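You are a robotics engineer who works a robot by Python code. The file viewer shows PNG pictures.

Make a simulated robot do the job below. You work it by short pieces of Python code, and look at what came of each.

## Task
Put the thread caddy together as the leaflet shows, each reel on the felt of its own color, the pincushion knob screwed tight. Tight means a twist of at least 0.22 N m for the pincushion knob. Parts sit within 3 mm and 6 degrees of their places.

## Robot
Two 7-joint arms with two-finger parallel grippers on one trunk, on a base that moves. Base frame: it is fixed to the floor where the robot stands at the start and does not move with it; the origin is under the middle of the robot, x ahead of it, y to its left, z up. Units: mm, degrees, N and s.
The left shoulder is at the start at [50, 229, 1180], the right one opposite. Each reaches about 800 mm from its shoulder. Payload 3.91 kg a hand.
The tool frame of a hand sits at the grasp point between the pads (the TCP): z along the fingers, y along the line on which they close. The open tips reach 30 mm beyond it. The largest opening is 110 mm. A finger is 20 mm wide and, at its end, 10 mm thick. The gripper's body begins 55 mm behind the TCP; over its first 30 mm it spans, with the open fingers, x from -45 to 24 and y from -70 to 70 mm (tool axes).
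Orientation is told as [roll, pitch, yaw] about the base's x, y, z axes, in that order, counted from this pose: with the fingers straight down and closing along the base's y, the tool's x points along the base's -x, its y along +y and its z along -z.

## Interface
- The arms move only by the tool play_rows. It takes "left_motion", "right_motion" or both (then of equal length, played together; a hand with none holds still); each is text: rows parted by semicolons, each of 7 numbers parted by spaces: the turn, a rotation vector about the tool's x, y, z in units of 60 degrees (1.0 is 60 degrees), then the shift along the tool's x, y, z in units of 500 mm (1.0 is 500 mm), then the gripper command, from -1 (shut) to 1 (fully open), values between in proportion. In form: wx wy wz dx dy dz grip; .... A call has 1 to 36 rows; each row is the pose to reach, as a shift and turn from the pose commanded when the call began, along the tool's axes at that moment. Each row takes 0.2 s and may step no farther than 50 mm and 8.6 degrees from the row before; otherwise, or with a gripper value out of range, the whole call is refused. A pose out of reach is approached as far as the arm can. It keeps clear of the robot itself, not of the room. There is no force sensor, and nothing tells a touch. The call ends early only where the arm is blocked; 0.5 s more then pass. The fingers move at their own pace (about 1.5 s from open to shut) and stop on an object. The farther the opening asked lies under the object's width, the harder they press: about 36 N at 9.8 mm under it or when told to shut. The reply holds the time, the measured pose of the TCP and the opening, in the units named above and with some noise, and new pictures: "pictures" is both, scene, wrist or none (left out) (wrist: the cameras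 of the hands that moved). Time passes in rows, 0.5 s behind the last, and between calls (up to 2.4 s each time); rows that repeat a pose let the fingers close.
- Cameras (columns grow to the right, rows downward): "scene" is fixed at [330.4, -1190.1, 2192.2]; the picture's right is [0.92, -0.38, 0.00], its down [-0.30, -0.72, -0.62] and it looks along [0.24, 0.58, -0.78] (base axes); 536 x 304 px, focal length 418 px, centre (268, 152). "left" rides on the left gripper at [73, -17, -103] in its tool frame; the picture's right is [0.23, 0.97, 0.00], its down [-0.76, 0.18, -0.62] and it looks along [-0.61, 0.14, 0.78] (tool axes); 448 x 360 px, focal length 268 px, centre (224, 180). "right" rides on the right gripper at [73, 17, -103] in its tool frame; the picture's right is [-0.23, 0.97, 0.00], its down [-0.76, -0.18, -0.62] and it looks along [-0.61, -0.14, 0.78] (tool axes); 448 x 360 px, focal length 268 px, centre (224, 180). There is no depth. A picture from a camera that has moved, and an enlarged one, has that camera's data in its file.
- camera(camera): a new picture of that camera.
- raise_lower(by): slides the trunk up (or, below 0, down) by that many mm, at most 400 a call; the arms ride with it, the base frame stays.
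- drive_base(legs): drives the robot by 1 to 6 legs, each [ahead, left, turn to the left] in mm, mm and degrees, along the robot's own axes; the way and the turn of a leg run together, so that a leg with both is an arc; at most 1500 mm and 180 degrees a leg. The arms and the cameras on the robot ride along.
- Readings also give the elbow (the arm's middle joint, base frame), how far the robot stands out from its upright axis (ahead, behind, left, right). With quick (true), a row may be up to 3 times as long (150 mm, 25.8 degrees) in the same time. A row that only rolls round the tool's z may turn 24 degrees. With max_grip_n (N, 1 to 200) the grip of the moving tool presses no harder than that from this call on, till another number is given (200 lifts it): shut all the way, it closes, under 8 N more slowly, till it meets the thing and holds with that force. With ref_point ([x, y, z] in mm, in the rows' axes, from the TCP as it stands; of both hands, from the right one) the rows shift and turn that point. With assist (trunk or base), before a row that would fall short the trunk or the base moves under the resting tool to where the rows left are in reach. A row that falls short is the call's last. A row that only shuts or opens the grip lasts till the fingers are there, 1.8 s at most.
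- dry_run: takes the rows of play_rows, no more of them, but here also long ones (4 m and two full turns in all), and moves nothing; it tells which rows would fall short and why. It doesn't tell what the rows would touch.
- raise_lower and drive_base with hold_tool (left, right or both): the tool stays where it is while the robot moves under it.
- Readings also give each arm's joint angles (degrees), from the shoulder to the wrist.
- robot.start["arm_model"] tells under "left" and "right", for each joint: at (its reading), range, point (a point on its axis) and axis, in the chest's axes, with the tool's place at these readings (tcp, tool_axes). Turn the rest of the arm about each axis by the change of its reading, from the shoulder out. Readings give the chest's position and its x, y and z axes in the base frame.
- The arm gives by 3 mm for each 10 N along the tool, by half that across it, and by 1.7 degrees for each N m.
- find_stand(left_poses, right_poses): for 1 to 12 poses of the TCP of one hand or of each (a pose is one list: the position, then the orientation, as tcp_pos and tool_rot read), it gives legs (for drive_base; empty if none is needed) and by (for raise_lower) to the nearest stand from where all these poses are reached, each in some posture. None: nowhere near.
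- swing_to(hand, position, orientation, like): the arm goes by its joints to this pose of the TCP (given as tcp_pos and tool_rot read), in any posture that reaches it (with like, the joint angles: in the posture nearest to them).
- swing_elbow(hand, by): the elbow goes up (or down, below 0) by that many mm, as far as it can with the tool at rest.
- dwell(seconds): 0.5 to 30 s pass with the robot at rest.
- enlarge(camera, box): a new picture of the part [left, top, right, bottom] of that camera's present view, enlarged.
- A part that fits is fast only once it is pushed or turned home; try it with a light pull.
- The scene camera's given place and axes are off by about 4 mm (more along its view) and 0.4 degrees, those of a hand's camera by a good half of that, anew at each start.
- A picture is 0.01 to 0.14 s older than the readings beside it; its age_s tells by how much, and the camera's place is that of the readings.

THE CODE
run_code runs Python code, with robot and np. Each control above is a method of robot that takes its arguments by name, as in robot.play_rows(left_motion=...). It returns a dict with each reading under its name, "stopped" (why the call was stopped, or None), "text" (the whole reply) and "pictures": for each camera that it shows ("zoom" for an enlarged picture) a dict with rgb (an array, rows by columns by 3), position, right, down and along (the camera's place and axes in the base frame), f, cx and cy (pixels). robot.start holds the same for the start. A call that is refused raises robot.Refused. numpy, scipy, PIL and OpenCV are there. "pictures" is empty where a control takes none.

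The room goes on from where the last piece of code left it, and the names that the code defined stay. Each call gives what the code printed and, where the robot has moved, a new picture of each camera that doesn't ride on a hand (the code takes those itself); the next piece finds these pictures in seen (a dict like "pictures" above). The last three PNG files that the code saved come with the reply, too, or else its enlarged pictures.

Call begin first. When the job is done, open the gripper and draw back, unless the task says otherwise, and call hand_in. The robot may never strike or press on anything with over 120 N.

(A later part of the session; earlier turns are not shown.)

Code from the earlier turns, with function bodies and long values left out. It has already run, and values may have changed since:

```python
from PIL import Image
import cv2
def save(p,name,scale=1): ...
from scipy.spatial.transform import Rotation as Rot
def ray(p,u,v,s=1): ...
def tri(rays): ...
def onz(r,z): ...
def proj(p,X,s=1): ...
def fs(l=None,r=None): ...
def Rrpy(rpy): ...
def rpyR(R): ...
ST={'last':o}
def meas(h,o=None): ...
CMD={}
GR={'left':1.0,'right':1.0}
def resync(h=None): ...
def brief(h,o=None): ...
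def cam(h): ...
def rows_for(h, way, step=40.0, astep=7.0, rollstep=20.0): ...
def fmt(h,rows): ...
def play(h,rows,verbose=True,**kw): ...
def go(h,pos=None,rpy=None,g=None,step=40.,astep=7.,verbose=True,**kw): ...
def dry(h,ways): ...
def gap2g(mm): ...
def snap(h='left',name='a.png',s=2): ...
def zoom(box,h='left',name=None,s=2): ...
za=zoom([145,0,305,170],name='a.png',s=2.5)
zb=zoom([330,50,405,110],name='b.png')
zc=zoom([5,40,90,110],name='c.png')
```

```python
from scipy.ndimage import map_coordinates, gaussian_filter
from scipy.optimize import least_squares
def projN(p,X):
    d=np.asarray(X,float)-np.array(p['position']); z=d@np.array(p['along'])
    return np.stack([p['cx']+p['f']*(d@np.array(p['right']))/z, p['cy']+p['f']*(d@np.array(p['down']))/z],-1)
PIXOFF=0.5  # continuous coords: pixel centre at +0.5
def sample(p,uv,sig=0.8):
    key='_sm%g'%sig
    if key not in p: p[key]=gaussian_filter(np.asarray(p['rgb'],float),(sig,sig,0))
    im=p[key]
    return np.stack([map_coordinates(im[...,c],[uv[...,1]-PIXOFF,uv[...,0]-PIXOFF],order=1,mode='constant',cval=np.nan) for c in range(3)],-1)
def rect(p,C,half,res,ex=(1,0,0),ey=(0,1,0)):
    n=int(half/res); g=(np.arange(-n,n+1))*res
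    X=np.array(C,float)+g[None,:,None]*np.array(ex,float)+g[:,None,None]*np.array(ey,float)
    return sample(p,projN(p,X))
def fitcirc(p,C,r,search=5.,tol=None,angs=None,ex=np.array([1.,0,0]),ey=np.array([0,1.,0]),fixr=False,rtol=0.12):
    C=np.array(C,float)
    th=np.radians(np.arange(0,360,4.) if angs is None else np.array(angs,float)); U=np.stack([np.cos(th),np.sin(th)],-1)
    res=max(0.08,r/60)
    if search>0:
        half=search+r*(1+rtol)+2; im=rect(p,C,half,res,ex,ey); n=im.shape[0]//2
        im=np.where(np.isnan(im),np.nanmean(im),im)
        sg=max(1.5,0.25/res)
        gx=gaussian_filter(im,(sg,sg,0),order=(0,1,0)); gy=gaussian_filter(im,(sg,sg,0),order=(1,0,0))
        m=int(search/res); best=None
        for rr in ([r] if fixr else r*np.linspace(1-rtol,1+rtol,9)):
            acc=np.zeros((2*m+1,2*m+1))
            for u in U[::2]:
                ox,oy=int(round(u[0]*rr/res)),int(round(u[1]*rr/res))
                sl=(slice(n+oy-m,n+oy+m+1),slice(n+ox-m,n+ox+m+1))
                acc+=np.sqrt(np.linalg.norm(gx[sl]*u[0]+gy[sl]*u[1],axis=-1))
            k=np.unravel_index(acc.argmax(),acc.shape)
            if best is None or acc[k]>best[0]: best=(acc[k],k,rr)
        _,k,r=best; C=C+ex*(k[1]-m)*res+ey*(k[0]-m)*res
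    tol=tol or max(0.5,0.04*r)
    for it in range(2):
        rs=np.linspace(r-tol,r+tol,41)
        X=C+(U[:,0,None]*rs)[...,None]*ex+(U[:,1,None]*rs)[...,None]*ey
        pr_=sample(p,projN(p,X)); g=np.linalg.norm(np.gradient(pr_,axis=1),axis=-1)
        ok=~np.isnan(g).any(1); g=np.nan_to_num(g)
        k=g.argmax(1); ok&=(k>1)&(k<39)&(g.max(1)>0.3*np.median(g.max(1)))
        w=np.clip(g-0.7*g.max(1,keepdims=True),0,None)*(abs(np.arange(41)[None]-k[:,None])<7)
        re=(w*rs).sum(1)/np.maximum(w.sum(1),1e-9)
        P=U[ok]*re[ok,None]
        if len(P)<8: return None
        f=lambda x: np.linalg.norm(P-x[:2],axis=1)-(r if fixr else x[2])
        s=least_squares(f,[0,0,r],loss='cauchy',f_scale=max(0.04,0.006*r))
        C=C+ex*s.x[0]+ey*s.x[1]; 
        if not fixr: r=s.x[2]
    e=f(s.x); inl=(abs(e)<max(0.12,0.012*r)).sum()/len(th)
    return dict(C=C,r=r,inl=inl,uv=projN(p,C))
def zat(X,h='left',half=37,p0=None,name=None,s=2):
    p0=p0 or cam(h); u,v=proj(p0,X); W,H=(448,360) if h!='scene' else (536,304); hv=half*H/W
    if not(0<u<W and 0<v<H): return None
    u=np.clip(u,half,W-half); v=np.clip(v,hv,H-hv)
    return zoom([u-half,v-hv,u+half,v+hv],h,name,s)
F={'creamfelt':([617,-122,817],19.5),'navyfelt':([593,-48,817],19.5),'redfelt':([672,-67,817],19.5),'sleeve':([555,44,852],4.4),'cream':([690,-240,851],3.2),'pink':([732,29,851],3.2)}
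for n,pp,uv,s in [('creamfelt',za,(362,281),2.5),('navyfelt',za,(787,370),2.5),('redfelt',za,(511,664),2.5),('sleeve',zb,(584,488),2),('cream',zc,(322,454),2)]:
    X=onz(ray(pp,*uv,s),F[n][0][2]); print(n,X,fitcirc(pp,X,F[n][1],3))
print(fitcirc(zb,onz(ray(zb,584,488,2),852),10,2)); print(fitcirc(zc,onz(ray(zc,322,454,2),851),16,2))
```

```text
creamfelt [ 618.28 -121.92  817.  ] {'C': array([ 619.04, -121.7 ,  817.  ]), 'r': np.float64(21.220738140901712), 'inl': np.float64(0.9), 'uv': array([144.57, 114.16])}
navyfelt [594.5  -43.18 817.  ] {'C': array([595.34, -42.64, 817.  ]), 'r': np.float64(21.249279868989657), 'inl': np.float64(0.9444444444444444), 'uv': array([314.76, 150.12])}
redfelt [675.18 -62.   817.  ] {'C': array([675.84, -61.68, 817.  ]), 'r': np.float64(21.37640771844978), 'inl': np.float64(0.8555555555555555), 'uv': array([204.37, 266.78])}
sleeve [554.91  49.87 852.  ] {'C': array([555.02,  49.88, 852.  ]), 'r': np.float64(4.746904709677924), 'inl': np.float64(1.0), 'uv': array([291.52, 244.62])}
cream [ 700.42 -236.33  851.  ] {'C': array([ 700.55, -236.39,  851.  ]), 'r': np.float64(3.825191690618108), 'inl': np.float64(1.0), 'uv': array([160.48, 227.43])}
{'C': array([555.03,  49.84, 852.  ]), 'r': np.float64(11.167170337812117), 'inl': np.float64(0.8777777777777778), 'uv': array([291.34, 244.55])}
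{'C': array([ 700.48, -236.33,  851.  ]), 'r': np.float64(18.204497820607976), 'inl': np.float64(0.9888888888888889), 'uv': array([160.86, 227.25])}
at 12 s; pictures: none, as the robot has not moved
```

```python
F={'creamfelt':([619,-121.7,817],21.2),'navyfelt':([595.3,-42.6,817],21.2),'redfelt':([675.8,-61.7,817],21.2),'sleeve':([555,49.9,852],4.75),'cream':([700.5,-236.4,851],3.8),'pink':([735,33,851],3.8)}
OBS=[]
def observe(h='left',names=None,minin=0.6,search=5):
    p0=cam(h); p0['tcp']=meas(h); p0['cmd']=CMD[h]; ob={'p0':p0,'h':h,'f':{}}
    for n in names or F:
        X,r=F[n]; u,v=proj(p0,X); dist=(np.array(X)-p0['position'])@p0['along']
        if not(8<u<440 and 8<v<250): continue
        half=max(37,(r+8)*268/dist*1.5)
        z=zat(X,h,half,p0)
        c=fitcirc(z,X,r,search)
        if c and c['inl']>minin and abs(c['r']/r-1)<0.1:
            ob['f'][n]=dict(z=z,c=c,uv=projN(p0,c['C']))
            print('  ',n,c['C'],'%.2f %.2f'%(c['r'],c['inl']))
    OBS.append(ob); return ob
observe()
for pos,rpy in [([610,-60,980],[0,0,-30]),([630,-60,970],[0,0,60]),([630,-70,970],[0,0,110])]:
    o=go('left',pos,rpy); 
    if np.linalg.norm(meas('left')[0]-pos)>5: break
    ob=observe()
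save(ob['p0'],'a.png',2)
```

```text
creamfelt [ 619.08 -121.69  817.  ] 21.24 0.91
   navyfelt [595.37 -42.59 817.  ] 21.25 0.96
   redfelt [675.84 -61.64 817.  ] 21.32 0.90
   sleeve [555.02  49.87 852.  ] 4.75 1.00
   cream [ 700.55 -236.38  851.  ] 3.82 1.00
   pink [734.77  34.59 851.  ] 3.78 0.98
left pos [609.4, -59.4, 978.9] rot [-0.2, -0.1, -29.9] gap 110.1 J [96.5, 21.6, -99.3, 105.4, -85.9, 81.5, -141.4] stop None
  err [-0.6  0.6 -1.1] [-0.22  0.01  0.1 ]
   creamfelt [ 619.54 -125.58  817.  ] 21.31 0.96
   navyfelt [595.63 -46.07 817.  ] 21.32 0.94
   redfelt [676.4  -65.16 817.  ] 21.41 0.96
   cream [ 701.34 -240.05  851.  ] 3.82 0.98
left pos [629.8, -59.2, 969.6] rot [0.2, 0.1, 59.8] gap 110.1 J [98.2, 19.0, -103.1, 100.0, -84.0, 78.6, -55.3] stop None
  err [-0.2  0.8 -0.4] [ 0.01  0.22 -0.2 ]
   navyfelt [593.81 -39.38 817.  ] 21.34 0.94
   redfelt [674.57 -58.49 817.  ] 21.39 0.94
   pink [734.35  38.09 851.  ] 3.81 0.99
left pos [631.0, -69.1, 971.1] rot [0.0, -0.1, 110.0] gap 110.1 J [99.1, 17.2, -104.4, 99.3, -83.0, 77.2, -4.5] stop None
  err [1.  0.9 1.1] [0.09 0.03 0.  ]
   creamfelt [ 613.86 -118.04  817.  ] 21.28 0.94
   navyfelt [589.97 -38.71 817.  ] 21.32 0.87
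   redfelt [670.64 -57.64 817.  ] 21.36 0.94
   pink [730.66  38.98 851.  ] 3.83 0.62
at 19 s; pictures: scene, a.png
```

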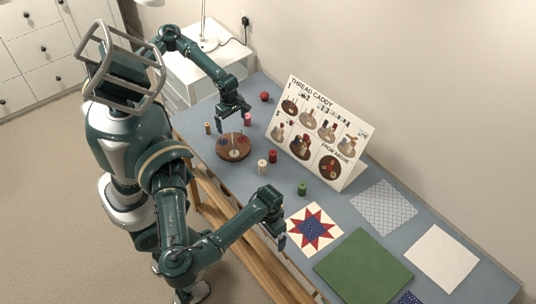

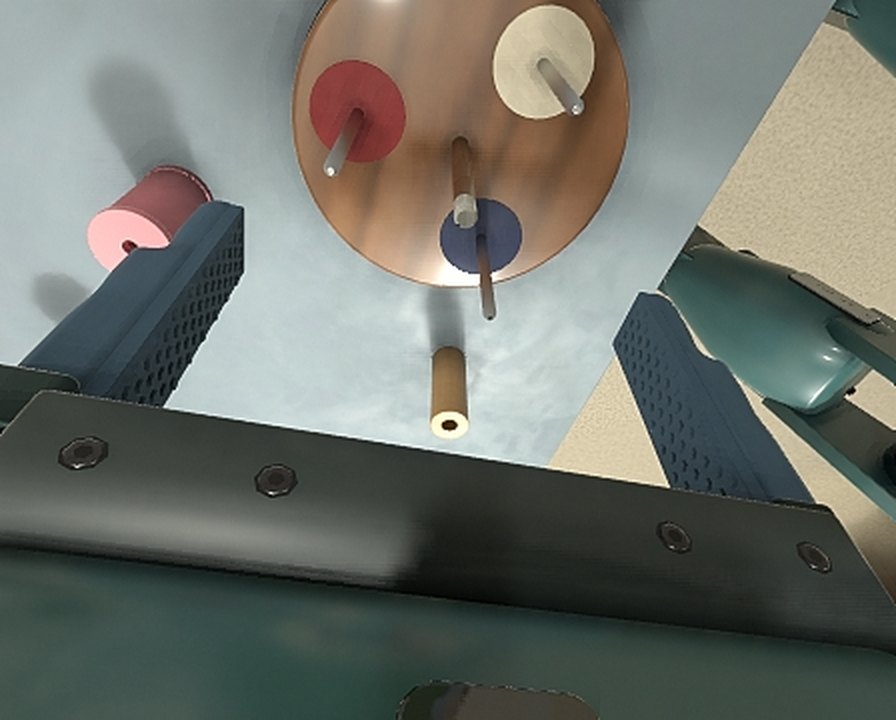

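```python
OBS.pop(); observe(search=9)
for pos,rpy in [([630,-70,975],[0,0,160]),([620,-70,975],[0,0,205]),([610,-30,1000],[0,0,120]),([600,-40,1000],[0,0,60]),([590,-60,960],[0,0,15]),([600,-60,990],[0,15,15]),([610,-60,1000],[0,-20,15]),([590,-60,1000],[18,0,15]),([590,-60,1000],[-18,0,15]),([580,-60,1060],[0,0,15])]:
    o=go('left',pos,rpy); 
    if np.linalg.norm(meas('left')[0]-pos)>5: break
    ob=observe(search=9)
save(ob['p0'],'a.png',2)
```

```text
creamfelt [ 613.86 -118.04  817.  ] 21.28 0.94
   navyfelt [589.97 -38.71 817.  ] 21.32 0.86
   redfelt [670.64 -57.64 817.  ] 21.36 0.93
   sleeve [548.29  54.53 852.  ] 4.78 0.99
   pink [730.66  38.97 851.  ] 3.83 0.62
left pos [628.9, -68.5, 976.1] rot [0.4, 0.1, 160.0] gap 110.1 J [102.2, 17.0, -106.3, 99.7, -80.1, 75.6, 45.1] stop None
  err [-1.1  1.5  1.1] [-0.41  0.04 -0.  ]
   creamfelt [ 610.24 -121.72  817.  ] 21.35 0.96
   navyfelt [586.35 -42.14 817.  ] 21.41 0.96
   redfelt [667.25 -61.25 817.  ] 21.38 0.78
left pos [619.2, -69.6, 974.3] rot [0.3, 0.1, -155.1] gap 110.1 J [104.0, 17.3, -108.2, 102.3, -79.5, 73.6, 91.6] stop None
  err [-0.8  0.4 -0.7] [-0.23 -0.22 -0.1 ]
   creamfelt [ 611.   -124.44  817.  ] 21.27 0.90
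   navyfelt [587.28 -45.18 817.  ] 21.33 0.96
   sleeve [545.86  47.23 852.  ] 4.80 1.00
   cream [ 693.36 -237.9   851.  ] 3.79 1.00
left pos [610.3, -29.5, 1000.2] rot [0.0, 0.0, 120.1] gap 110.1 J [103.6, 25.8, -103.6, 106.8, -80.3, 79.2, 4.0] stop None
  err [0.3 0.5 0.2] [-0.  -0.   0.1]
   navyfelt [589.02 -39.28 817.  ] 21.36 0.94
   sleeve [547.75  53.72 852.  ] 4.79 1.00
   pink [730.1   38.46 851.  ] 3.85 1.00
left pos [600.2, -39.5, 1000.5] rot [-0.1, 0.1, 60.0] gap 110.1 J [101.1, 25.6, -100.5, 108.8, -82.3, 81.4, -53.0] stop None
  err [0.2 0.5 0.5] [-0.14 -0.04  0.  ]
   navyfelt [594.35 -39.71 817.  ] 21.33 0.96
   redfelt [675.11 -58.83 817.  ] 21.38 0.92
   sleeve [553.65  53.22 852.  ] 4.78 1.00
   pink [734.66  37.96 851.  ] 3.81 1.00
left pos [590.0, -59.7, 960.5] rot [-0.1, 0.1, 15.0] gap 110.1 J [95.4, 22.5, -101.6, 109.6, -88.3, 79.3, -93.4] stop None
  err [0.  0.3 0.5] [-0.12  0.07  0.  ]
   creamfelt [ 619.28 -122.66  817.  ] 21.38 0.94
   navyfelt [595.43 -42.9  817.  ] 21.42 0.94
   redfelt [676.42 -62.16 817.  ] 21.49 0.88
   sleeve [555.09  50.59 852.  ] 4.80 1.00
left pos [599.2, -59.8, 989.6] rot [-0.1, 15.2, 15.0] gap 110.1 J [95.0, 20.4, -97.1, 96.6, -71.2, 87.9, -104.9] stop None
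  err [-0.8  0.2 -0.4] [-0.15  0.17  0.03]
   creamfelt [ 618.9  -122.53  817.  ] 21.18 0.94
   navyfelt [595.26 -43.56 817.  ] 21.19 0.98
   redfelt [675.44 -62.57 817.  ] 21.23 0.88
   sleeve [554.97  48.55 852.  ] 4.74 1.00
left pos [610.3, -59.3, 1000.6] rot [-0.1, -19.7, 15.1] gap 110.1 J [103.7, 21.6, -103.5, 118.3, -102.6, 78.9, -81.0] stop None
  err [0.3 0.7 0.6] [-0.17  0.27  0.07]
   redfelt [678.38 -60.24 817.  ] 21.54 0.89
   sleeve [556.81  52.72 852.  ] 4.82 1.00
   pink [737.9   37.04 851.  ] 3.81 0.99
left pos [589.2, -60.4, 1002.1] rot [17.8, 0.1, 15.0] gap 110.1 J [103.0, 11.2, -103.1, 101.8, -79.8, 95.1, -91.7] stop None
  err [-0.8 -0.4  2.1] [-0.22  0.04  0.  ]
   creamfelt [ 619.72 -120.99  817.  ] 21.32 0.90
   navyfelt [595.88 -41.53 817.  ] 21.35 0.96
   redfelt [676.61 -60.72 817.  ] 21.41 0.76
   sleeve [555.48  51.62 852.  ] 4.77 1.00
   pink [735.69  35.85 851.  ] 3.78 0.96
left pos [590.4, -61.2, 1000.1] rot [-17.9, 0.0, 14.9] gap 110.1 J [94.0, 34.4, -94.6, 116.1, -85.4, 68.7, -98.8] stop None
  err [ 0.4 -1.2  0.1] [ 0.1   0.03 -0.1 ]
   creamfelt [ 620.57 -122.93  817.  ] 21.21 0.93
   navyfelt [596.75 -43.89 817.  ] 21.24 0.94
   redfelt [677.17 -62.86 817.  ] 21.35 0.80
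   sleeve [556.4   48.19 852.  ] 4.76 1.00
   cream [ 701.87 -236.97  851.  ] 3.80 1.00
   pink [735.78  33.84 851.  ] 3.77 0.98
left pos [578.4, -59.5, 1061.1] rot [0.0, 0.0, 15.0] gap 110.1 J [106.4, 24.1, -94.2, 111.0, -75.1, 87.1, -93.7] stop None
  err [-1.6  0.5  1.1] [-0. -0.  0.]
   creamfelt [ 620.5  -122.11  817.  ] 21.19 0.96
   navyfelt [596.85 -43.11 817.  ] 21.22 0.94
   redfelt [677.16 -62.17 817.  ] 21.30 0.90
   sleeve [556.75  49.05 852.  ] 4.75 1.00
   cream [ 701.63 -236.53  851.  ] 3.80 1.00
   pink [736.14  34.17 851.  ] 3.78 1.00
at 36 s; pictures: scene, a.png
```

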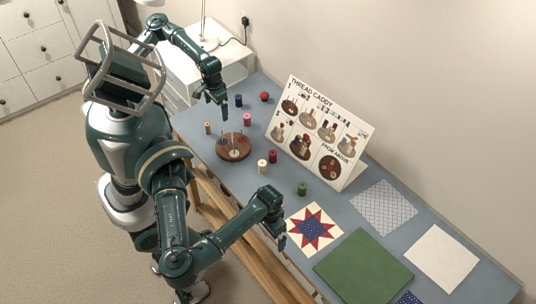

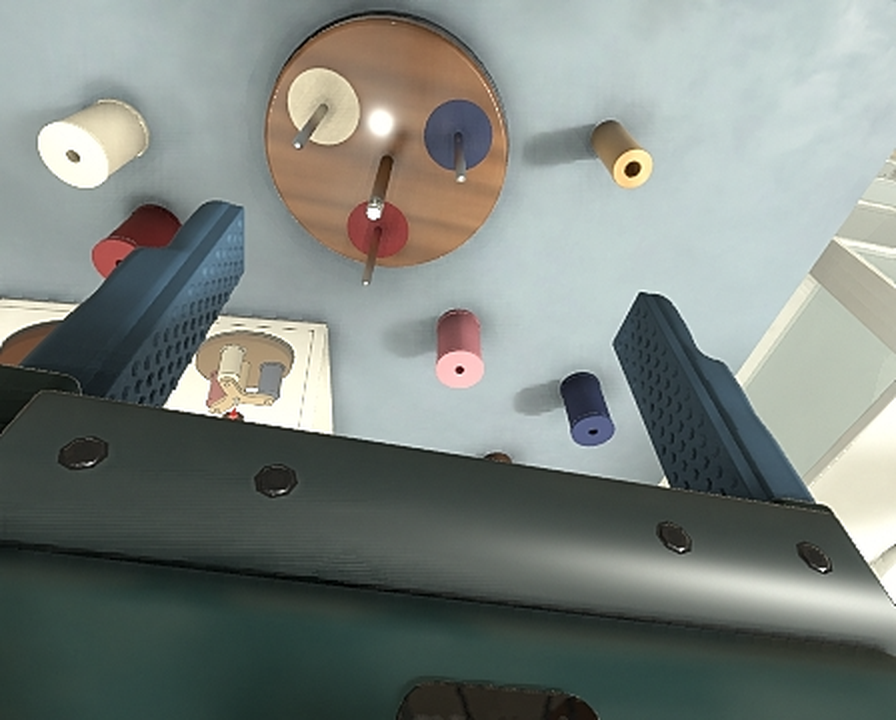

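```python
def camRT(p):
    M=np.stack([p['right'],p['down'],p['along']],1); U_,_,Vt=np.linalg.svd(M)
    return U_@Vt, np.array(p['position'],float)
for ob in OBS:
    Rc,t=camRT(ob['p0']); p,R=ob['p0']['tcp']; pc,Rm=ob['p0']['cmd']
    print(R.T@(t-p), np.degrees(Rot.from_matrix(R.T@Rc).as_rotvec()), '|', Rm.T@(t-pc))
def bundle(OB,src,sp=0.5,sa=0.1,verbose=True,h='left'):
    names=sorted({n for ob in OB for n in ob['f']})
    Rc,t=camRT(OB[0]['p0']); p,R=OB[0]['p0']['tcp']
    Rn=R.T@Rc; tn=R.T@(t-p)
    def pose(ob):
        if src=='cam':
            Rc,t=camRT(ob['p0']); R=Rc@Rn.T; return t-R@tn,R
        return ob['p0'][src]
    nP=len(names)
    def f(x,det=False):
        Rh=Rn@Rot.from_rotvec(np.radians(x[3:6])).as_matrix(); th=tn+x[:3]; P=x[6:6+3*nP].reshape(-1,3); D=x[6+3*nP:].reshape(-1,6); e=[]
        for ob,d in zip(OB,D):
            p,R=pose(ob); p=p+d[:3]; R=Rot.from_rotvec(np.radians(d[3:])).as_matrix()@R
            for n,ft in ob['f'].items():
                X=(R@Rh).T@(P[names.index(n)]-p-R@th)
                e+=list((np.array([224,180])+ob['p0']['f']*X[:2]/X[2]-ft['uv'])/0.08)
        if det: return np.array(e)*0.08,D,P,Rh,th
        return np.r_[e,(D/np.array([sp]*3+[sa]*3)).ravel(),x[:3]/3,x[3:6]/0.4]
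    x0=np.r_[np.zeros(6),np.array([F[n][0] for n in names]).ravel(),np.zeros(6*len(OB))]
    s=least_squares(f,x0,loss='soft_l1')
    e,D,P,Rh,th=f(s.x,True); cov=np.linalg.inv(s.jac.T@s.jac)
    print(src,'cost',s.cost,'rms px',e.std(),'HE',s.x[:6],'sd',np.sqrt(np.diag(cov))[:6],'D rms',D.std(0))
    if verbose:
        for n,q in zip(names,P): print('  ',n,q)
    return dict(Rh=Rh,th=th,P=dict(zip(names,P)),D=D,Rn=Rn,tn=tn)
B={s:bundle(OBS,s) for s in ('cam','tcp','cmd')}
```

```text
[  73.62  -17.25 -101.86] [-32.35 -25.76  73.71] | [  74.43  -17.74 -101.1 ]
[  72.72  -17.82 -102.77] [-32.58 -25.78  73.6 ] | [  73.69  -17.37 -101.6 ]
[  72.94  -18.16 -101.84] [-32.41 -25.87  73.55] | [  72.23  -17.69 -101.5 ]
[  73.33  -16.88 -100.83] [-32.55 -25.65  73.76] | [  73.    -18.13 -101.8 ]
[  74.1   -15.77 -101.88] [-32.43 -25.95  73.71] | [  72.38  -17.51 -103.  ]
[  73.56  -16.23 -102.06] [-32.42 -25.85  73.67] | [  72.85  -17.34 -101.4 ]
[  72.93  -17.14 -103.  ] [-32.47 -25.68  73.77] | [  72.62  -17.77 -103.2 ]
[  71.97  -17.03 -102.94] [-32.44 -25.76  73.79] | [  71.26  -16.78 -103.6 ]
[  73.58  -17.57 -102.04] [-32.5  -25.73  73.87] | [  73.33  -17.1  -102.7 ]
[  72.33  -18.47 -102.18] [-32.48 -25.79  73.72] | [  72.56  -17.89 -101.89]
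[  73.84  -16.68 -101.93] [-32.48 -25.81  73.69] | [  72.63  -16.09 -102.74]
[  72.12  -17.95 -102.15] [-32.41 -25.66  73.74] | [  72.83  -17.08 -104.39]
[  72.63  -16.2  -100.91] [-32.63 -25.94  73.61] | [  72.53  -17.49 -100.62]
[  72.22  -17.61 -101.  ] [-32.52 -25.77  73.76] | [  73.63  -16.71 -102.1 ]
cam cost 14.00406049949032 rms px 0.012321788676381675 HE [ 2.84 -0.45 -1.42  0.04  0.28 -0.12] sd [0.55 0.42 1.06 0.06 0.13 0.15] D rms [0.4  0.29 0.47 0.03 0.02 0.04]
   cream [ 696.96 -234.76  855.13]
   creamfelt [ 615.42 -121.73  823.52]
   navyfelt [591.77 -43.96 823.48]
   pink [729.97  33.64 855.14]
   redfelt [670.98 -62.36 823.44]
   sleeve [551.66  46.08 859.35]
tcp cost 18.792405457838505 rms px 0.012691741382961565 HE [ 2.55  0.2  -3.93 -0.09  0.15  0.12] sd [0.65 0.43 1.26 0.07 0.13 0.16] D rms [0.35 0.36 0.49 0.05 0.05 0.06]
   cream [ 695.88 -235.07  857.2 ]
   creamfelt [ 614.74 -121.44  825.5 ]
   navyfelt [591.43 -43.41 825.42]
   pink [730.24  33.68 857.25]
   redfelt [670.69 -62.22 825.42]
   sleeve [551.64  46.99 861.34]
cmd cost 24.464701470107425 rms px 0.017635956068943127 HE [ 1.7  -0.26 -1.6  -0.1   0.17  0.26] sd [0.56 0.45 1.22 0.07 0.14 0.18] D rms [0.49 0.38 0.44 0.07 0.06 0.09]
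   cream [ 695.51 -233.86  856.51]
   creamfelt [ 615.16 -121.04  825.49]
   navyfelt [592.16 -43.74 825.58]
   pink [729.64  32.29 857.36]
   redfelt [670.63 -62.47 825.56]
   sleeve [552.88  45.8  861.25]
at 36 s; pictures: none, as the robot has not moved
```

```python
Rs=[];ts=[]
for ob in OBS:
    Rc,t=camRT(ob['p0']); p,R=ob['p0']['tcp']; Rs.append(R.T@Rc); ts.append(R.T@(t-p))
RN={'left':Rot.from_matrix(np.array(Rs)).mean().as_matrix()}; TN={'left':np.mean(ts,0)}
print(TN,RN)
def fused(p,w=(0.45,0.35,0.2),wr=(0.6,0.3,0.1)):
    h=p['h']; Rc,t=camRT(p); R1=Rc@RN[h].T
    R=Rot.from_matrix(np.array([R1,p['tcp'][1],p['cmd'][1]])).mean(weights=wr).as_matrix()
    p1=t-R@TN[h]
    return w[0]*p1+w[1]*p['tcp'][0]+w[2]*p['cmd'][0],R
for ob in OBS:
    ob['p0']['h']='left'
    print(fused(ob['p0'],(1,0,0))[0]-ob['p0']['cmd'][0], ob['p0']['tcp'][0]-ob['p0']['cmd'][0])
for w,wr in [((1,0,0),(1,0,0)),((.5,.5,0),(.5,.5,0)),((.5,.5,0),(1,0,0)),((.4,.3,.3),(.6,.3,.1)),((.4,.4,.2),(.8,.2,.0))]:
    for ob in OBS: ob['p0']['fu']=fused(ob['p0'],w,wr)
    b=bundle(OBS,'fu',0.3,0.05,verbose=False); print('   th',b['th'],b['P']['navyfelt'])
```

```text
{'left': array([  72.99,  -17.2 , -101.96])} {'left': array([[ 0.23, -0.76, -0.61],
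       [ 0.97,  0.18,  0.14],
       [ 0.  , -0.62,  0.78]])}
[-1.09 -1.02 -0.8 ] [-0.4 -0.7 -0.6]
[-0.56  0.04 -0.24] [-0.6  0.6 -1.1]
[ 0.74  0.36 -0.51] [-0.2  0.8 -0.4]
[ 0.71  0.34 -0.07] [1.  0.9 1.1]
[-0.58  0.04  1.09] [-1.1  1.5  1.1]
[ 0.04 -0.15 -0.59] [-0.8  0.4 -0.7]
[0.22 0.43 1.19] [0.3 0.5 0.2]
[0.57 1.44 1.47] [0.2 0.5 0.5]
[-0.49 -0.2   0.58] [0.  0.3 0.5]
[ 0.25 -0.82 -0.33] [-0.8  0.2 -0.4]
[-0.54  1.    0.37] [0.3 0.7 0.6]
[ 0.1  -0.88  2.  ] [-0.8 -0.4  2.1]
[ 0.78 -0.35 -1.06] [ 0.4 -1.2  0.1]
[-0.74  0.33  0.16] [-1.6  0.5  1.1]
fu cost 29.5328560097099 rms px 0.01871052570318447 HE [ 2.27 -0.49 -1.76 -0.06  0.36 -0.11] sd [0.42 0.32 0.74 0.04 0.09 0.11] D rms [0.4  0.3  0.46 0.02 0.02 0.04]
   th [  75.89  -17.74 -103.62] [591.74 -43.95 823.39]
fu cost 25.33878954489294 rms px 0.018731593373561808 HE [ 2.41 -0.17 -2.79 -0.08  0.24  0.03] sd [0.38 0.31 0.74 0.04 0.09 0.11] D rms [0.28 0.31 0.37 0.02 0.02 0.04]
   th [  76.03  -17.41 -104.65] [591.58 -43.71 824.51]
fu cost 21.870990233213664 rms px 0.018059156945612644 HE [ 2.31 -0.34 -2.93 -0.07  0.33 -0.07] sd [0.37 0.31 0.72 0.04 0.09 0.11] D rms [0.27 0.21 0.35 0.02 0.02 0.04]
   th [  75.93  -17.59 -104.79] [591.53 -43.73 824.65]
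fu cost 18.357178974180496 rms px 0.016024741166312553 HE [ 2.07 -0.28 -2.45 -0.08  0.26  0.02] sd [0.37 0.3  0.71 0.04 0.09 0.11] D rms [0.28 0.27 0.21 0.02 0.02 0.03]
   th [  75.69  -17.53 -104.31] [591.77 -43.82 824.93]
fu cost 18.2881487530429 rms px 0.01654660059429146 HE [ 2.13 -0.3  -2.62 -0.07  0.29 -0.03] sd [0.38 0.3  0.7  0.04 0.09 0.1 ] D rms [0.26 0.24 0.25 0.02 0.02 0.03]
   th [  75.76  -17.55 -104.48] [591.67 -43.81 824.85]
at 36 s; pictures: none, as the robot has not moved
```

```python
W_,WR_=(.4,.3,.3),(.7,.25,.05)
for ob in OBS: ob['p0']['fu']=fused(ob['p0'],W_,WR_)
b=bundle(OBS,'fu',0.28,0.035)
HE={'left':(b['Rh'],b['th'])}; PT=b['P']
def withpose(p,pos,R):
    Rh,th=HE[p['h']]; q=dict(p); Rc=R@Rh
    q.update(position=pos+R@th,right=Rc[:,0],down=Rc[:,1],along=Rc[:,2],tool=(pos,R)); return q
def fix(p):
    return withpose(p,*fused(p,W_,WR_))
def intool(p): return withpose(p,np.zeros(3),np.eye(3))
def obspose(i):
    p,R=OBS[i]['p0']['fu']; d=b['D'][i]; return p+d[:3],Rot.from_rotvec(np.radians(d[3:])).as_matrix()@R
ctr=(PT['creamfelt']+PT['navyfelt']+PT['redfelt'])/3; print('ctr',ctr)
for n in ('creamfelt','navyfelt','redfelt'):
    d=PT[n]-ctr; print(n,np.hypot(*d[:2]),np.degrees(np.arctan2(d[1],d[0])))
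def onaxis(r,xy):
    o,d=r; t=(np.array(xy[:2])-o[:2])@d[:2]/(d[:2]@d[:2]); X=o+t*d; return X,np.linalg.norm(X[:2]-xy[:2])
A=withpose(za,*obspose(0)); Bz=withpose(zb,*obspose(0)); Cz=withpose(zc,*obspose(0))
for n,uv,xy in [('creampin',(310,411),PT['creamfelt']),('navypin',(850,519),PT['navyfelt']),('redpin',(503,853),PT['redfelt']),('post',(555,635),ctr)]:
    print(n,onaxis(ray(A,*uv,2.5),xy))
print('sleeve',fitcirc(Bz,PT['sleeve'],10.8,1),fitcirc(Bz,PT['sleeve'],4.6,1))
print('cream',fitcirc(Cz,PT['cream'],17.8,1),fitcirc(Cz,PT['cream'],3.7,1))
def overlay(p,circs,name,s=2,pts=()):
    im=cv2.resize(np.asarray(p['rgb']).astype(np.uint8),None,fx=s,fy=s,interpolation=cv2.INTER_CUBIC)
    th=np.radians(np.arange(0,360,6))
    for c in circs:
        C,r=c[0],c[1]; col=c[2] if len(c)>2 else (0,255,0)
        ex,ey=(c[3],c[4]) if len(c)>3 else (np.array([1,0,0]),np.array([0,1,0]))
        uv=projN(p,np.array(C)+r*np.cos(th)[:,None]*ex+r*np.sin(th)[:,None]*ey)*s-0.5
        for q in uv: cv2.circle(im,(int(round(q[0]*16)),int(round(q[1]*16))),16,col,-1,cv2.LINE_AA,4)
    for X in pts:
        q=projN(p,X)*s; cv2.drawMarker(im,(int(q[0]),int(q[1])),(255,0,255),cv2.MARKER_CROSS,10,1)
    Image.fromarray(im).save(name)
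def at(X,z): return np.array([X[0],X[1],z],float)
overlay(Bz,[(at(PT['sleeve'],z),10.8,c) for z,c in[(800,(255,0,0)),(805,(0,255,0)),(810,(0,0,255))]],'a.png')
overlay(Cz,[(at(PT['cream'],z),17.8,c) for z,c in[(800,(255,0,0)),(805,(0,255,0)),(810,(0,0,255))]],'b.png')
```

```text
fu cost 21.679704984089398 rms px 0.019357959195908516 HE [ 2.05 -0.31 -2.45 -0.07  0.28 -0.  ] sd [0.36 0.28 0.65 0.04 0.08 0.09] D rms [0.28 0.28 0.21 0.01 0.01 0.03]
   cream [ 696.42 -234.46  856.47]
   creamfelt [ 615.24 -121.51  824.9 ]
   navyfelt [591.75 -43.84 824.89]
   pink [729.81  33.37 856.55]
   redfelt [670.78 -62.33 824.84]
   sleeve [551.87  46.09 860.69]
ctr [625.93 -75.89 824.88]
creamfelt 46.848227114185065 -103.18764037610109
navyfelt 46.85034515304346 136.83349780588395
redfelt 46.86425388363707 16.820686386488838
creampin (array([ 615.24, -121.49,  895.74]), np.float64(0.012873390417497828))
navypin (array([591.63, -43.76, 896.22]), np.float64(0.1529844123143175))
redpin (array([670.76, -62.28, 895.87]), np.float64(0.06164851516637106))
post (array([625.9 , -75.85, 904.08]), np.float64(0.052381958559822535))
sleeve {'C': array([551.86,  46.01, 860.69]), 'r': np.float64(10.927887838117814), 'inl': np.float64(0.8777777777777778), 'uv': array([291.38, 244.54])} {'C': array([551.86,  46.04, 860.69]), 'r': np.float64(4.644038264665669), 'inl': np.float64(1.0), 'uv': array([291.53, 244.62])}
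cream {'C': array([ 696.36, -234.42,  856.47]), 'r': np.float64(17.94367841616411), 'inl': np.float64(0.9777777777777777), 'uv': array([160.88, 227.22])} {'C': array([ 696.43, -234.48,  856.47]), 'r': np.float64(3.770581006056918), 'inl': np.float64(1.0), 'uv': array([160.48, 227.42])}
at 36 s; pictures: a.png, b.png
```

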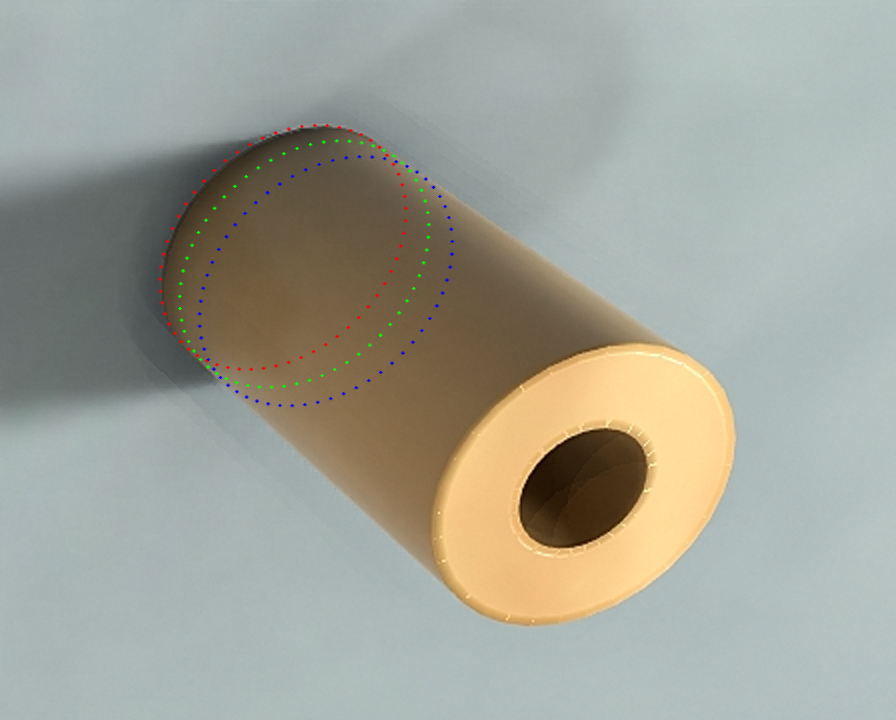

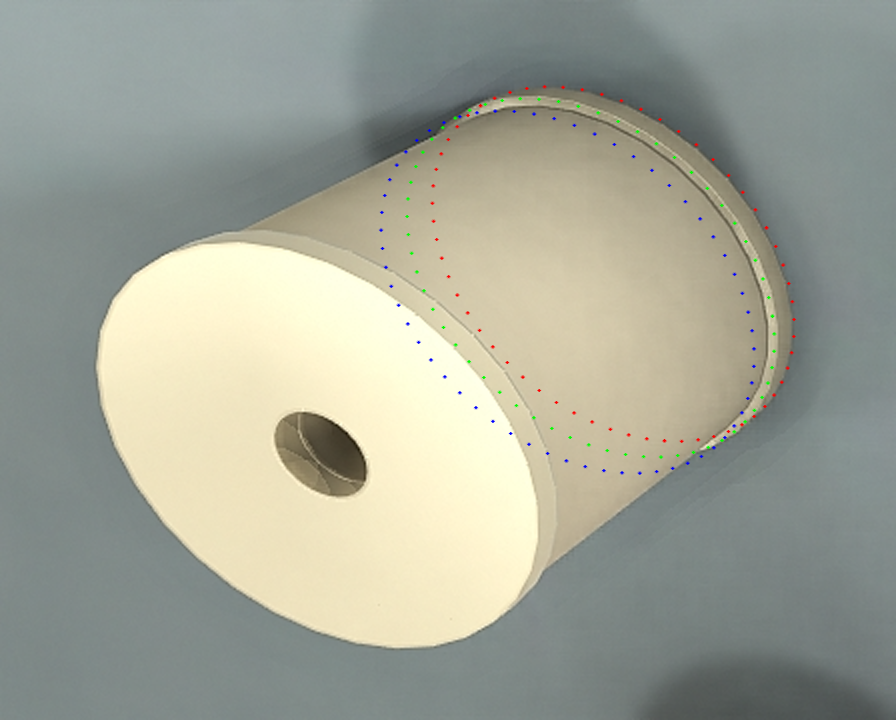

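```python
ZT=800.5
def look(X,r,h='left',search=4,half=None,name=None,p0=None,**kw):
    if p0 is None:
        p0=cam(h); p0['tcp']=meas(h); p0['cmd']=CMD[h]; p0['h']=h
    q0=fix(p0); dist=(np.array(X)-q0['position'])@q0['along']
    half=half or min(200,max(37,(r+8)*268/dist*1.5))
    z=zat(X,h,half,q0)
    if z is None: return None,None
    z=withpose(z,*q0['tool']); c=fitcirc(z,X,r,search,**kw)
    if name and c: overlay(z,[(c['C'],c['r'])],name)
    return c,z
YAW=16.8
go('left',[552,46,960],[0,0,YAW],g=gap2g(50))
go('left',[551.9,46.1,905])
c,z=look(PT['sleeve'],4.64); print(c, z['tool'][0])
v=snap()
```

```text
left pos [553.9, 46.9, 961.0] rot [-0.2, 0.1, 16.5] gap 50.5 J [98.0, 44.2, -104.8, 121.4, -89.7, 78.9, -101.8] stop None
  err [1.9 0.9 1. ] [-0.22  0.04 -0.3 ]
left pos [551.5, 46.1, 908.0] rot [-0.1, 0.1, 16.5] gap 50.5 J [91.7, 42.9, -108.3, 119.7, -97.4, 74.5, -100.7] stop None
  err [-0.4  0.   3. ] [-0.12  0.07 -0.3 ]
{'C': array([550.99,  46.18, 860.69]), 'r': np.float64(4.628144330742014), 'inl': np.float64(1.0), 'uv': array([227.23, 172.33])} [551.87  46.28 907.18]
at 38 s; pictures: scene, a.png
```

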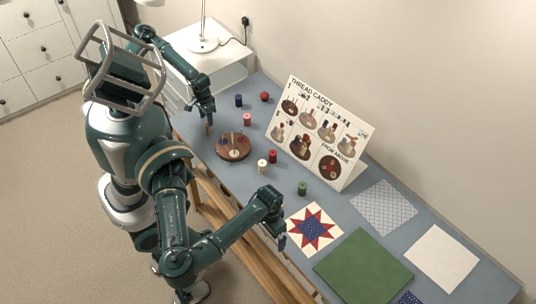

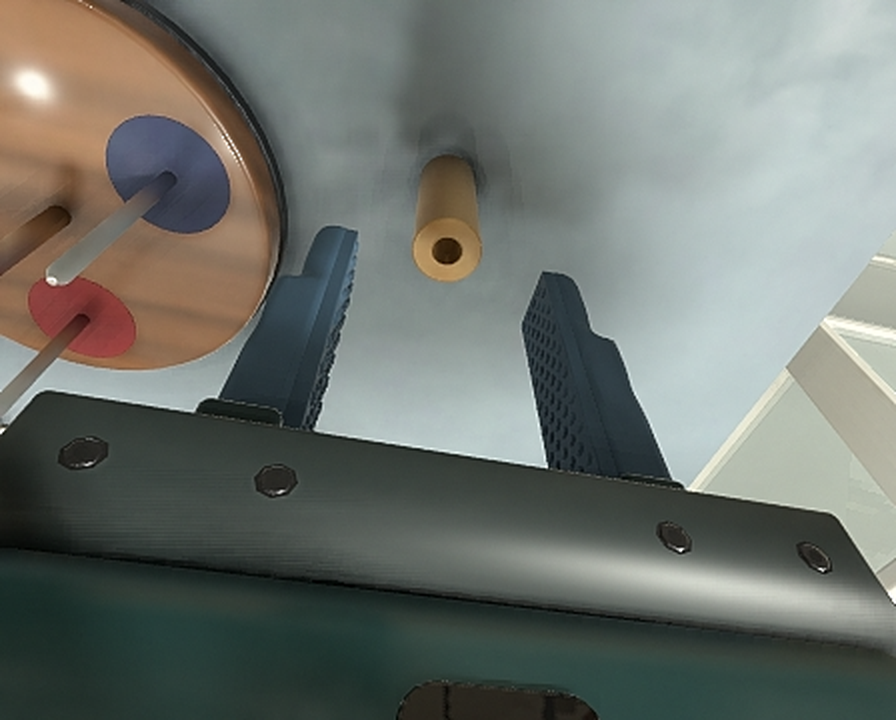

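```python
def hold(h='left',n=3,g=None,**kw):
    p,R=CMD[h]; return play(h,[(p,R,GR[h] if g is None else g)]*n,**kw)
def go(h,pos=None,rpy=None,g=None,step=40.,astep=7.,verbose=True,settle=3,**kw):
    p,R=CMD[h]
    if pos is None: pos=p
    if rpy is not None: R=Rrpy(rpy) if np.ndim(rpy)==1 else rpy
    if g is None: g=GR[h]
    rows=rows_for(h,[(pos,R,g)],step,astep); rows+= [rows[-1]]*settle
    return play(h,rows,verbose,**kw)
hold()
c,z=look(PT['sleeve'],4.64); print(c, z['tool'][0])
zz=zoom([140,70,320,210]); q=intool(zz); gp=50.5/2
overlay(q,[], 'a.png',2.5,pts=[np.array([x,y,zt]) for x in(-10,10) for y in(-gp,gp) for zt in (30,0)])
```

```text
left pos [551.3, 46.1, 907.9] rot [-0.1, 0.1, 16.5] gap 50.5 J [91.7, 43.0, -108.3, 119.7, -97.4, 74.4, -100.6] stop None
  err [-0.6  0.   2.9] [-0.12  0.07 -0.3 ]
{'C': array([551.19,  46.11, 860.69]), 'r': np.float64(4.628648930845015), 'inl': np.float64(1.0), 'uv': array([225.28, 175.01])} [551.72  46.27 907.12]
at 39 s; pictures: scene, a.png
```

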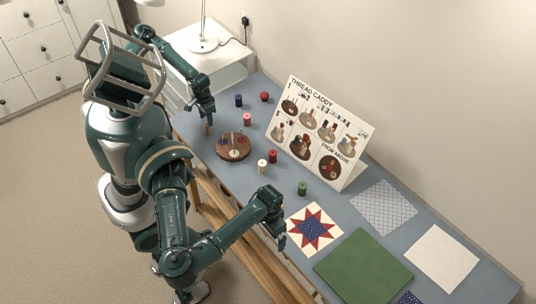

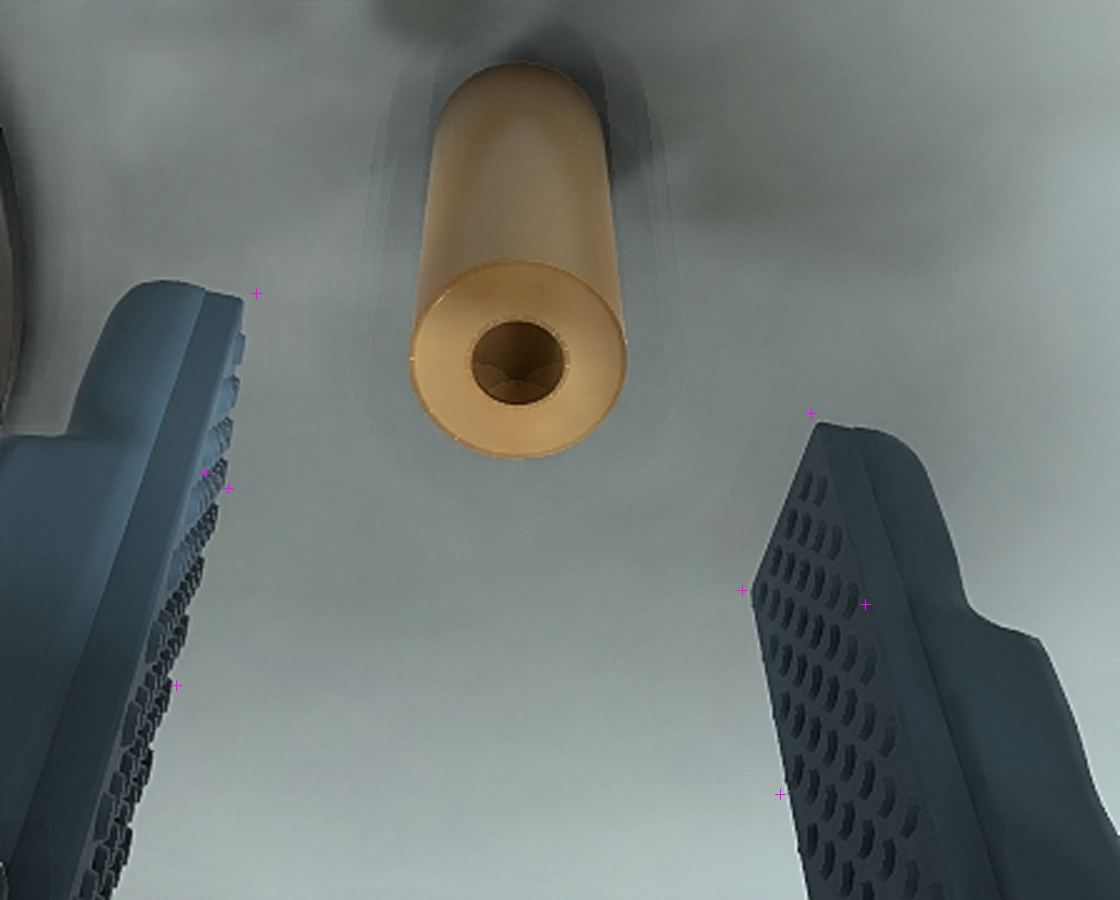

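```python
def rel(h,d,**kw): return go(h,CMD[h][0]+np.array(d,float),**kw)
W_=(.5,.5,0); WR_=(.75,.25,0)
def fused(p,w=None,wr=None):
    w=w or W_; wr=wr or WR_
    h=p['h']; Rc,t=camRT(p); R1=Rc@RN[h].T
    R=Rot.from_matrix(np.array([R1,p['tcp'][1],p['cmd'][1]])).mean(weights=np.array(wr)+1e-9).as_matrix()
    p1=t-R@TN[h]
    return w[0]*p1+w[1]*p['tcp'][0]+w[2]*p['cmd'][0],R
rel('left',[0,0,-45],step=15)
c,z=look(PT['sleeve'],4.64); print(c, z['tool'][0])
c2=fitcirc(z,c['C'],10.93,1); print(c2)
v=snap()
```

```text
left pos [551.7, 46.6, 859.9] rot [-0.1, 0.1, 16.5] gap 50.5 J [86.2, 41.5, -111.0, 116.6, -103.6, 70.3, -100.3] stop None
  err [-0.2  0.5 -0.1] [-0.12  0.07 -0.3 ]
{'C': array([551.4 ,  45.73, 860.69]), 'r': np.float64(4.591047901273814), 'inl': np.float64(1.0), 'uv': array([222.51, 174.41])} [552.01  46.89 859.98]
{'C': array([551.33,  45.67, 860.69]), 'r': np.float64(10.736920115806399), 'inl': np.float64(0.8555555555555555), 'uv': array([222.29, 173.57])}
at 40 s; pictures: scene, a.png
```

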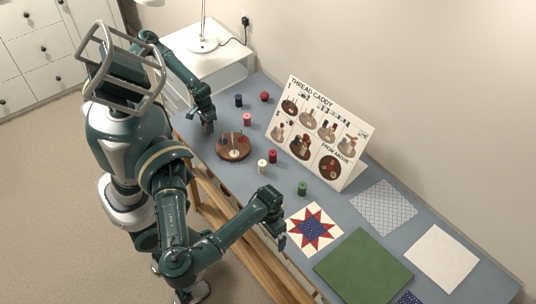

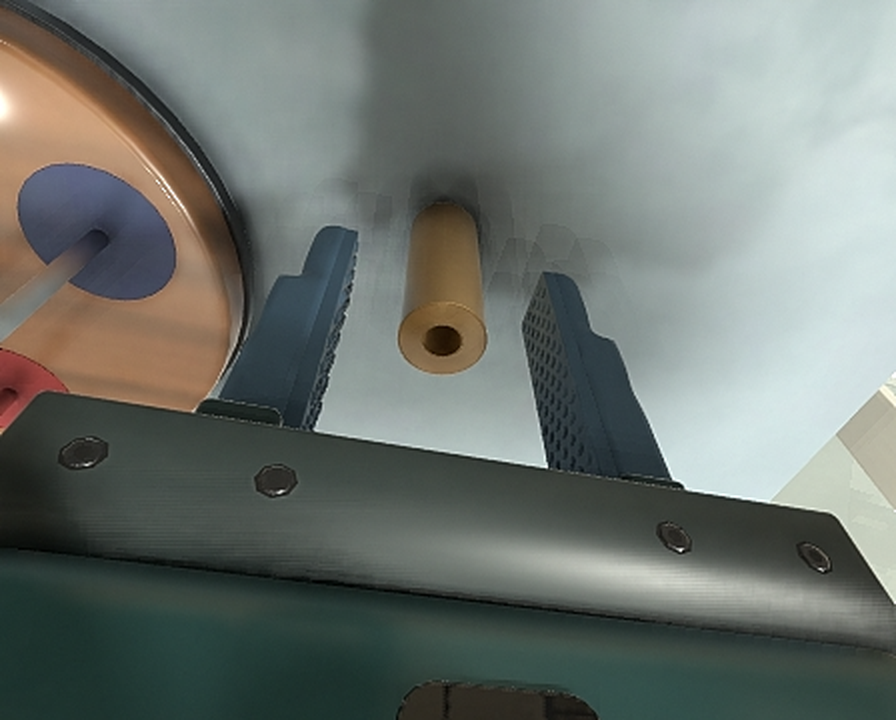

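```python
rel('left',[0,-0.8,0])
hold(n=1,g=-1,max_grip_n=25); hold(n=4)
def held(X,r,h='left',search=4,half=45,name=None,**kw):
    p0=cam(h); p0['h']=h; q0=intool(p0); z=zat(X,h,half,q0); z=intool(z); c=fitcirc(z,X,r,search,**kw)
    if name and c: overlay(z,[(c['C'],c['r'])],name)
    return c,z
c,z=held([0,0,0.5],4.64); print('before lift',c)
rel('left',[0,0,30],step=10); rel('left',[0,0,85],step=25)
c,z=held([0,0,0.5],4.64,name='b.png'); print(c)
v=snap()
```

```text
left pos [553.2, 47.2, 860.9] rot [-0.1, 0.1, 16.5] gap 50.5 J [86.2, 41.4, -111.0, 116.4, -103.5, 70.3, -100.3] stop None
  err [1.3 1.9 0.9] [-0.12  0.07 -0.3 ]
left pos [553.0, 47.1, 860.9] rot [-0.2, 0.1, 16.9] gap 21.4 J [86.1, 41.4, -110.9, 116.4, -103.5, 70.4, -99.9] stop None
  err [1.1 1.8 0.9] [-0.22  0.04  0.1 ]
left pos [553.0, 47.1, 860.9] rot [-0.2, 0.1, 16.9] gap 21.4 J [86.1, 41.4, -110.9, 116.4, -103.5, 70.4, -99.9] stop None
  err [1.1 1.8 0.9] [-0.22  0.04  0.1 ]
before lift {'C': array([ 0.71, -0.25,  0.5 ]), 'r': np.float64(4.644318732565895), 'inl': np.float64(0.9666666666666667), 'uv': array([221.69, 173.22])}
left pos [552.3, 46.4, 891.2] rot [-0.2, 0.1, 16.9] gap 21.4 J [90.3, 42.2, -109.9, 118.6, -99.4, 72.6, -99.9] stop None
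  err [0.4 1.1 1.2] [-0.22  0.04  0.1 ]
left pos [552.5, 46.9, 976.2] rot [-0.2, 0.1, 16.9] gap 21.4 J [98.7, 44.7, -102.7, 121.9, -88.0, 81.0, -101.4] stop None
  err [0.6 1.6 1.2] [-0.22  0.04  0.1 ]
{'C': array([ 0.71, -0.28,  0.5 ]), 'r': np.float64(4.64439664243933), 'inl': np.float64(0.9333333333333333), 'uv': array([221.39, 173.16])}
at 47 s; pictures: scene, b.png, a.png
```

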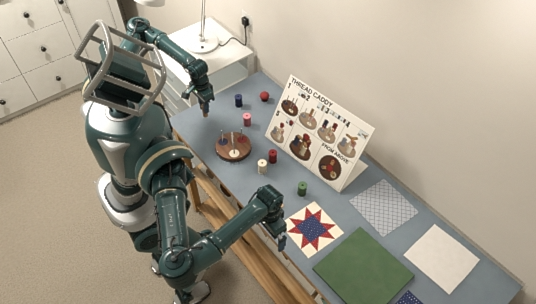

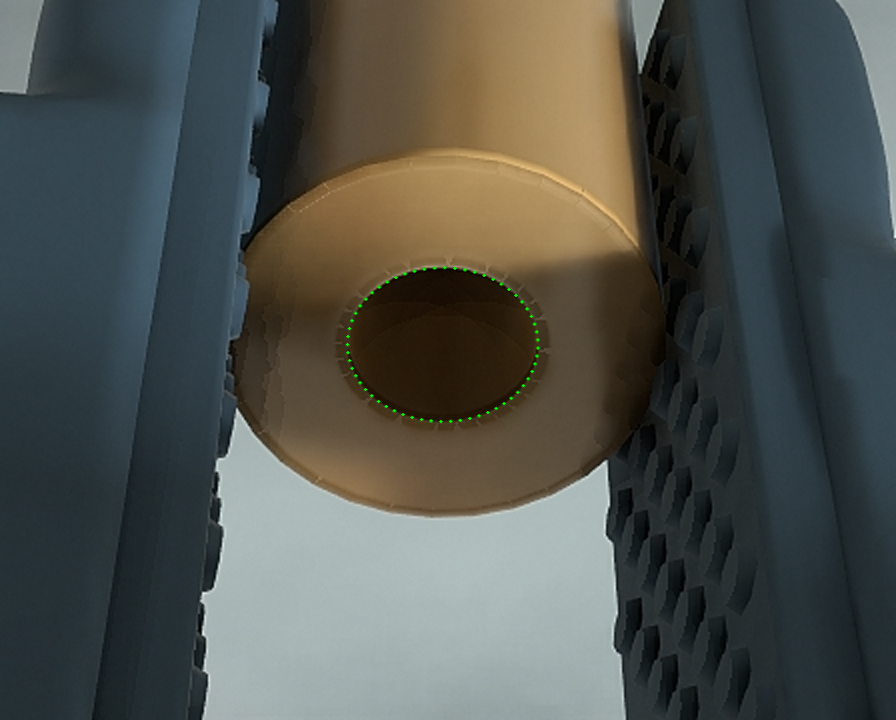

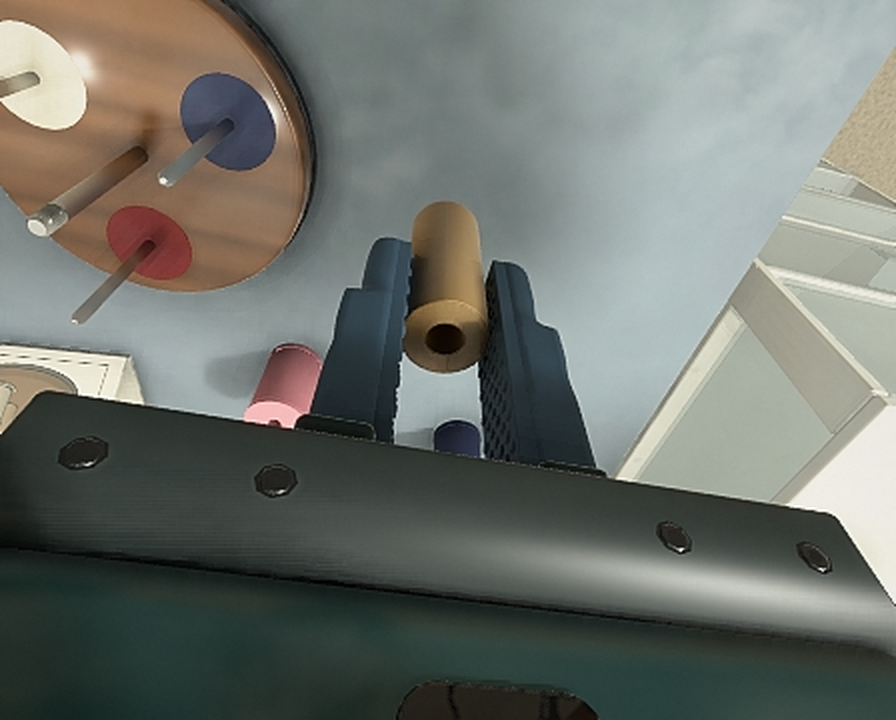

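```python
c,z=held([0.7,-0.26,60.3],10.9,half=40,search=0,angs=np.arange(-70,51,3),fixr=True,tol=1.2,name='b.png'); print('bottom',c)
RF=20.7
print([ (n,fitcirc(withpose(OBS[0]['f'][n]['z'],*obspose(0)),PT[n],20.7,1)['r']) for n in('creamfelt','navyfelt','redfelt')])
go('left',[625.9,-75.9,978])
def basepose(names=('creamfelt','navyfelt'),h='left',minin=0.4,verbose=True,rad=None,P=None):
    P=P or PT
    p0=cam(h); p0['tcp']=meas(h); p0['cmd']=CMD[h]; p0['h']=h; q0=fix(p0); rays=[]; ns=[]; rr=[]
    for n in names:
        r=(rad or {}).get(n,RF)
        c,z=look(P[n],r,h,p0=p0)
        if c and c['inl']>minin: rays.append(ray(z,*c['uv'])); ns.append(n); rr.append((round(c['r'],2),round(c['inl'],2)))
    def f(x):
        Rz=Rot.from_euler('z',x[3],degrees=True).as_matrix()
        return np.r_[np.concatenate([np.cross(ctr+x[:3]+Rz@(P[n]-ctr)-o,d)/0.04 for n,(o,d) in zip(ns,rays)]),x[:3]/5,x[3]/2]
    s=least_squares(f,np.zeros(4))
    tp,tR=q0['tool']
    if verbose: print(' base shift seen',s.x,ns,rr,'res',abs(s.fun[:-4]).max()*0.04)
    return dict(d=s.x[:3],yaw=s.x[3],tp=tp,tR=tR,q0=q0)
def aim(bp,target,hole):
    # world shift that brings the held point (tool coords) to the target
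    Rz=Rot.from_euler('z',bp['yaw'],degrees=True).as_matrix()
    T=ctr+bp['d']+Rz@(np.array(target)-ctr)
    return T-(bp['tp']+bp['tR']@np.array(hole))
bp=basepose(); print(aim(bp,at(ctr,904),[0.7,-0.26,60.5]))
v=snap()
```

```text
bottom {'C': array([ 0.34, -0.1 , 60.3 ]), 'r': 10.9, 'inl': np.float64(0.9512195121951219), 'uv': array([222.98, 183.07])}
[('creamfelt', np.float64(20.83380348718512)), ('navyfelt', np.float64(20.879570000939495)), ('redfelt', np.float64(20.930953069439145))]
left pos [625.3, -74.3, 979.7] rot [-0.3, 0.1, 16.9] gap 21.4 J [97.0, 17.7, -99.5, 100.4, -84.5, 81.5, -96.1] stop None
  err [-0.6  1.6  1.7] [-0.32  0.01  0.1 ]
 base shift seen [-0.27  0.29  0.48 -0.  ] ['creamfelt', 'navyfelt'] [(np.float64(20.87), np.float64(0.93)), (np.float64(20.92), np.float64(0.94))] res 0.00010571133444159386
[  0.75  -0.64 -14.58]
at 48 s; pictures: scene, b.png, a.png
```

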